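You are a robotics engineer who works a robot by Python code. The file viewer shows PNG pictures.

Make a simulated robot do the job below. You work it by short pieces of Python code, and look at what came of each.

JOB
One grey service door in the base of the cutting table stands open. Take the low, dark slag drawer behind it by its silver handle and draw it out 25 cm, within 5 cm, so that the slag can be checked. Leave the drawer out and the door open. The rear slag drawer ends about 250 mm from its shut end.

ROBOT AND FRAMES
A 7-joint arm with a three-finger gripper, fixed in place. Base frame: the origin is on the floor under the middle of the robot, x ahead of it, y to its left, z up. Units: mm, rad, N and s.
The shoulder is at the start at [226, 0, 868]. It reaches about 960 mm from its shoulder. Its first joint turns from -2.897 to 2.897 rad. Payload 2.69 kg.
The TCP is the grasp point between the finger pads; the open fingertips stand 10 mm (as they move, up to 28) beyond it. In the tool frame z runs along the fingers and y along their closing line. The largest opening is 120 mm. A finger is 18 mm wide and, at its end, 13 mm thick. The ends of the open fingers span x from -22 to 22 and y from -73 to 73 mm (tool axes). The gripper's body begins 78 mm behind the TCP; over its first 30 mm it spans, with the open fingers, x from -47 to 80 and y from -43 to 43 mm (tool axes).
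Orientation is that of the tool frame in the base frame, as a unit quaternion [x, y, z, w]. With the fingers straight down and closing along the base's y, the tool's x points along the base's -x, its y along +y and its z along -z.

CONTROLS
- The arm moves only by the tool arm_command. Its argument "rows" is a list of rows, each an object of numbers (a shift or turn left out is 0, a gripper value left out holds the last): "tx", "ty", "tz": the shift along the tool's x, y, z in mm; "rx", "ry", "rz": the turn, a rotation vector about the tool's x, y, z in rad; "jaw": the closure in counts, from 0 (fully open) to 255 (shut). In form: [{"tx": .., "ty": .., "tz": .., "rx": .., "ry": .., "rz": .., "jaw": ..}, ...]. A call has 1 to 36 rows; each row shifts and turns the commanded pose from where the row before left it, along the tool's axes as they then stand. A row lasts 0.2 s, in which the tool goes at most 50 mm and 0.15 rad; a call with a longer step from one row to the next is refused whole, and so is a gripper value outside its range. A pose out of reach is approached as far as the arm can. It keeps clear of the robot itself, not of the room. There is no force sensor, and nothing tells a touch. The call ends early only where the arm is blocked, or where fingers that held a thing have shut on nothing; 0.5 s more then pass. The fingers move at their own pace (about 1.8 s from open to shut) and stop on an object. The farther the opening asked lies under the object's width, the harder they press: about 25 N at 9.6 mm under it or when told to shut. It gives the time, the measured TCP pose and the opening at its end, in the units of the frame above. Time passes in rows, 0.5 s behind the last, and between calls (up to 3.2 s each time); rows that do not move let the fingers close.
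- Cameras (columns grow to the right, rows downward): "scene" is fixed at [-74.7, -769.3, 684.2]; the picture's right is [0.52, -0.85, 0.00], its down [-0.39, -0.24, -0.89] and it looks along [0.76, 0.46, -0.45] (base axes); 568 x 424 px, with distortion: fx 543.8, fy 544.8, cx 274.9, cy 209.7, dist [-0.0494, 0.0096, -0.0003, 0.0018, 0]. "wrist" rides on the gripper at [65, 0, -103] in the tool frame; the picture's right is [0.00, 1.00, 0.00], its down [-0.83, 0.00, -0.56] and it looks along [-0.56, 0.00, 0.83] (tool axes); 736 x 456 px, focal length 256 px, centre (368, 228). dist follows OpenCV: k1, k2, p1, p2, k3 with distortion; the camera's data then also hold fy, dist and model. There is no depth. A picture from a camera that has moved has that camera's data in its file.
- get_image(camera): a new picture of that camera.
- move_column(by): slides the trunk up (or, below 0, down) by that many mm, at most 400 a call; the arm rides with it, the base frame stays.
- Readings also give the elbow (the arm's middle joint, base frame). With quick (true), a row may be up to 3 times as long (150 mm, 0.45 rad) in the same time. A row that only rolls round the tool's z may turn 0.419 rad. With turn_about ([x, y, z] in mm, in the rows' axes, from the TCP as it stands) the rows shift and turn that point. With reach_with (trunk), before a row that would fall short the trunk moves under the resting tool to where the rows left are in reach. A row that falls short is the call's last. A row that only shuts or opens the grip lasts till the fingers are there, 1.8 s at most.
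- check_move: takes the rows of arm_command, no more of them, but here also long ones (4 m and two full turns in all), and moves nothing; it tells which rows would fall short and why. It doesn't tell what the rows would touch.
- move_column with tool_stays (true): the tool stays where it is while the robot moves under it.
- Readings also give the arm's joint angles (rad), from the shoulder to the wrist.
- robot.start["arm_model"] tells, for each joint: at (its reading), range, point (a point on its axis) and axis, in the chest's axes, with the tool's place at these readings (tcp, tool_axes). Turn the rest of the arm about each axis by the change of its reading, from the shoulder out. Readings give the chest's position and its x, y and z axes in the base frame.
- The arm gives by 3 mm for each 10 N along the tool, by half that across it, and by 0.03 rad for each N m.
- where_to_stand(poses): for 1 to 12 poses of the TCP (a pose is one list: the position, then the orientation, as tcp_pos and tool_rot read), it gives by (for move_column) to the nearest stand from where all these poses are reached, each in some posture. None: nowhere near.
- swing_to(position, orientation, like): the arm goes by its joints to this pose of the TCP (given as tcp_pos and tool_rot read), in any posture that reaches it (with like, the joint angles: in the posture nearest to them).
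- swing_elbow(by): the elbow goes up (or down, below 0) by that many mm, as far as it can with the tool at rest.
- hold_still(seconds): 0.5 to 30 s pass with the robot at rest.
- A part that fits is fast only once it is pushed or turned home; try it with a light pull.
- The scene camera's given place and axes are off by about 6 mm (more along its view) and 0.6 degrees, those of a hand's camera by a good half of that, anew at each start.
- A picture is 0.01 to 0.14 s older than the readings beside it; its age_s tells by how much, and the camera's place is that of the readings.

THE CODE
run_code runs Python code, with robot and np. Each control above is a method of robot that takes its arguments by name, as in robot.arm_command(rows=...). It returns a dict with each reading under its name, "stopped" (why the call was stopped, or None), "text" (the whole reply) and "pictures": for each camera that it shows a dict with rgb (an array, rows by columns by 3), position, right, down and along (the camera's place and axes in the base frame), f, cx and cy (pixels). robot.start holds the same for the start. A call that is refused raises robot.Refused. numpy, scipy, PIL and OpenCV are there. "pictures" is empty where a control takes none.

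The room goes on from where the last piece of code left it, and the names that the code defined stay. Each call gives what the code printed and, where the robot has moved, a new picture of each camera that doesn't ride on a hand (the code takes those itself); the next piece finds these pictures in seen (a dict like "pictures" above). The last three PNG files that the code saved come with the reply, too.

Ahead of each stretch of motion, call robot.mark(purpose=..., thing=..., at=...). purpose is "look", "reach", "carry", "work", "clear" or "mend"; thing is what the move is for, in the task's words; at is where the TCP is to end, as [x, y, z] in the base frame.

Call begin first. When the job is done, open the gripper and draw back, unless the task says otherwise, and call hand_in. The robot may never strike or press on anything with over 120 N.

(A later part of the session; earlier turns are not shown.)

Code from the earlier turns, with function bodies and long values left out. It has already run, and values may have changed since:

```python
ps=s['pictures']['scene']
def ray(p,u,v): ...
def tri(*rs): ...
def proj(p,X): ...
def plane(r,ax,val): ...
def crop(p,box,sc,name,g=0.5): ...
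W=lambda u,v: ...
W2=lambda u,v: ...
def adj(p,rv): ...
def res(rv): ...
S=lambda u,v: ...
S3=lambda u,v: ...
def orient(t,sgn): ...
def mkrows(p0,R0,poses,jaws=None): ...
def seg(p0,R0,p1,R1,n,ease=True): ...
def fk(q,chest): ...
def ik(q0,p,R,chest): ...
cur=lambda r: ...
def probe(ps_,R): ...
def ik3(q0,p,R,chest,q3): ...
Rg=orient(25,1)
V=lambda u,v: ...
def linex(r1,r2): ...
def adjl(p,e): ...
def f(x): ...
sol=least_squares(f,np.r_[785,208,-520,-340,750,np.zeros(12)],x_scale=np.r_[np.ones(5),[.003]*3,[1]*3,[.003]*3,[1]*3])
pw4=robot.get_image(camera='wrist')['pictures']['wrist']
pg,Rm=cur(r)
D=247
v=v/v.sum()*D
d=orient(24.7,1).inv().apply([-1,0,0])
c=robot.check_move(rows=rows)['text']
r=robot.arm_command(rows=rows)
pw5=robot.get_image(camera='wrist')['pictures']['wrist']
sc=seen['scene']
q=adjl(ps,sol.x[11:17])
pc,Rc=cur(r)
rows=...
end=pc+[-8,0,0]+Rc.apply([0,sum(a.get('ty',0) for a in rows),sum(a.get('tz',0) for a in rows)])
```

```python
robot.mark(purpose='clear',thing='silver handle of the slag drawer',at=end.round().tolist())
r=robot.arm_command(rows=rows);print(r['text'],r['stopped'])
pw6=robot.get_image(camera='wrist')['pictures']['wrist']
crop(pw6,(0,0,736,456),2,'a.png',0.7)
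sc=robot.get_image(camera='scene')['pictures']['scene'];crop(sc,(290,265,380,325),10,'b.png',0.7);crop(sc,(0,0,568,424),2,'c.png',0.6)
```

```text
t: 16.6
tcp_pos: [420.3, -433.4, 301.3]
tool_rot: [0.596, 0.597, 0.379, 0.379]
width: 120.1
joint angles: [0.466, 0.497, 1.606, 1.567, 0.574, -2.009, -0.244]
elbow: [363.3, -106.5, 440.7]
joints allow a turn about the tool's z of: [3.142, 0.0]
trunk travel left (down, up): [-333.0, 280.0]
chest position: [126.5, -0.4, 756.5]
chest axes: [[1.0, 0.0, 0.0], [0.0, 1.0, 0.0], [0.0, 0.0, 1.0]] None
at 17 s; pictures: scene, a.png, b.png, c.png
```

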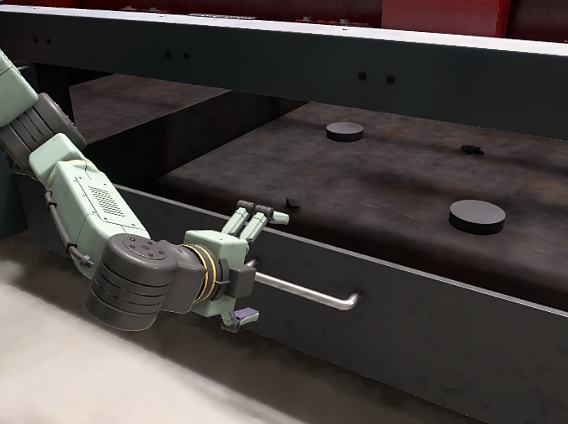

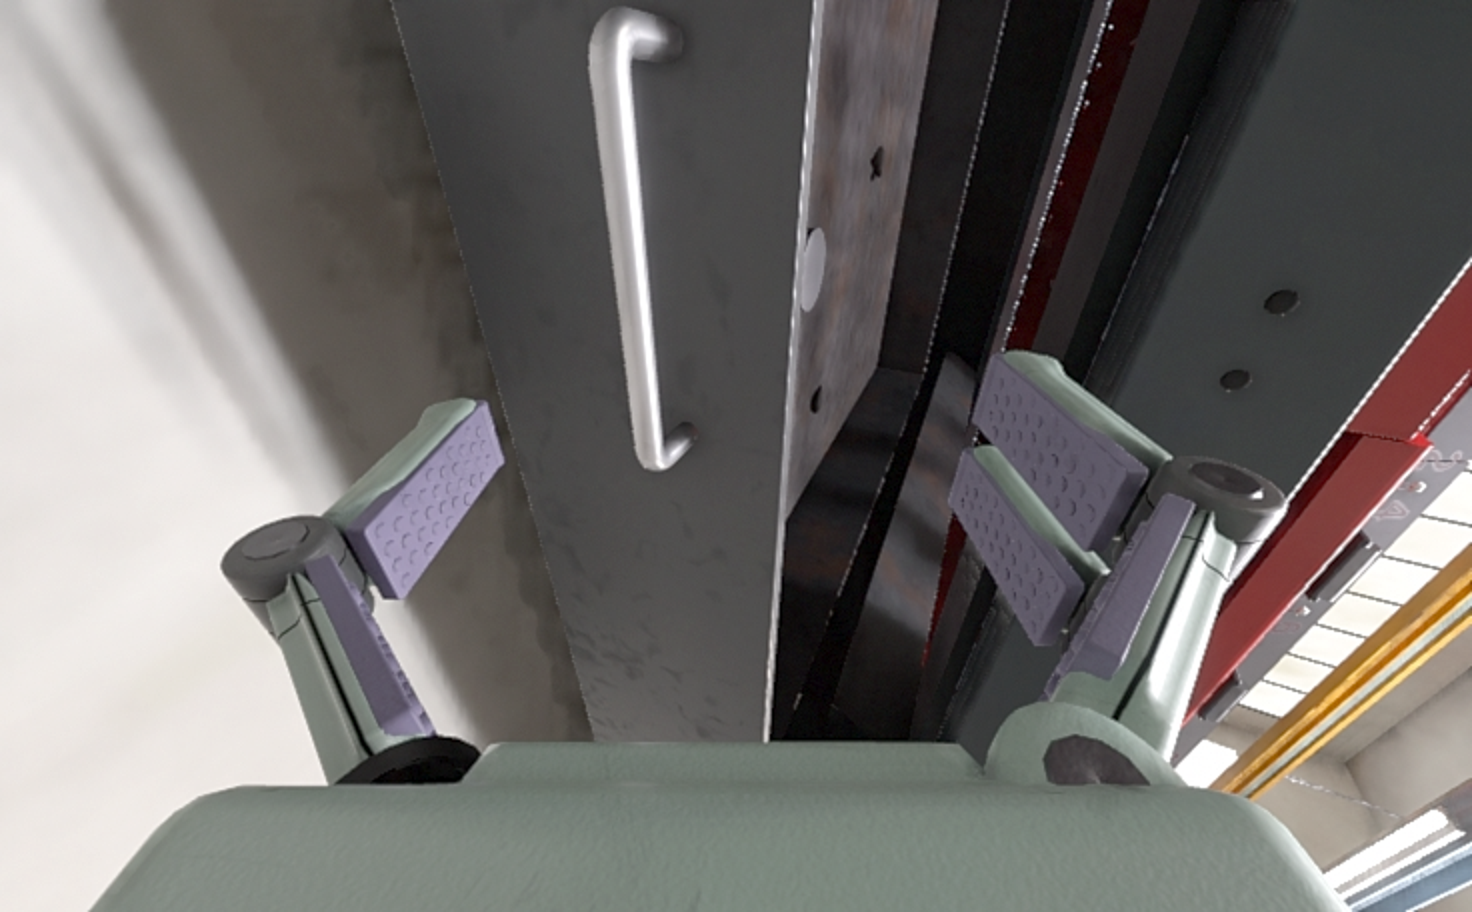

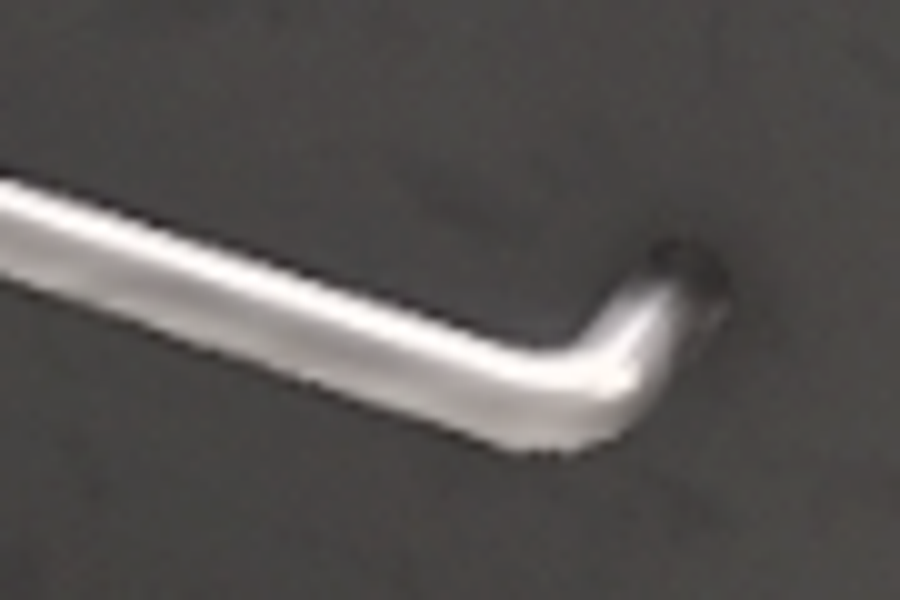

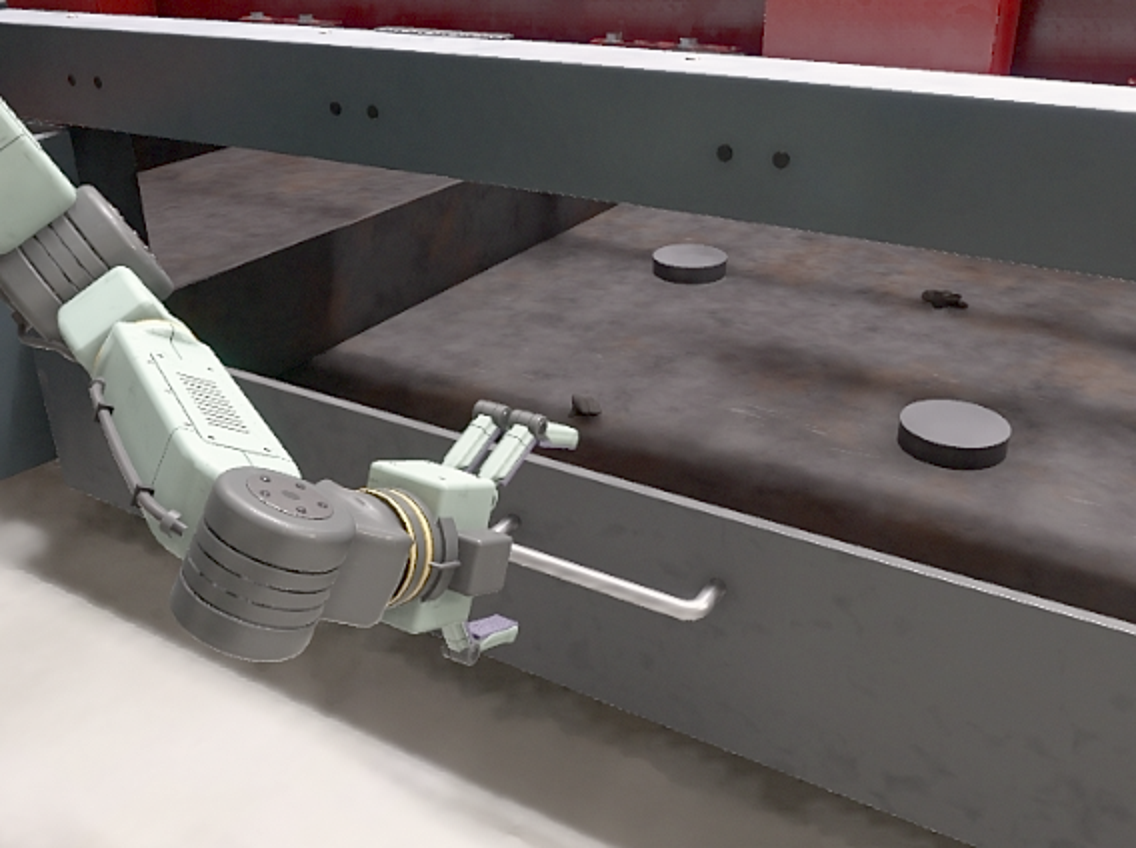

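Request:
hand_in()

```text
Handed in.
```

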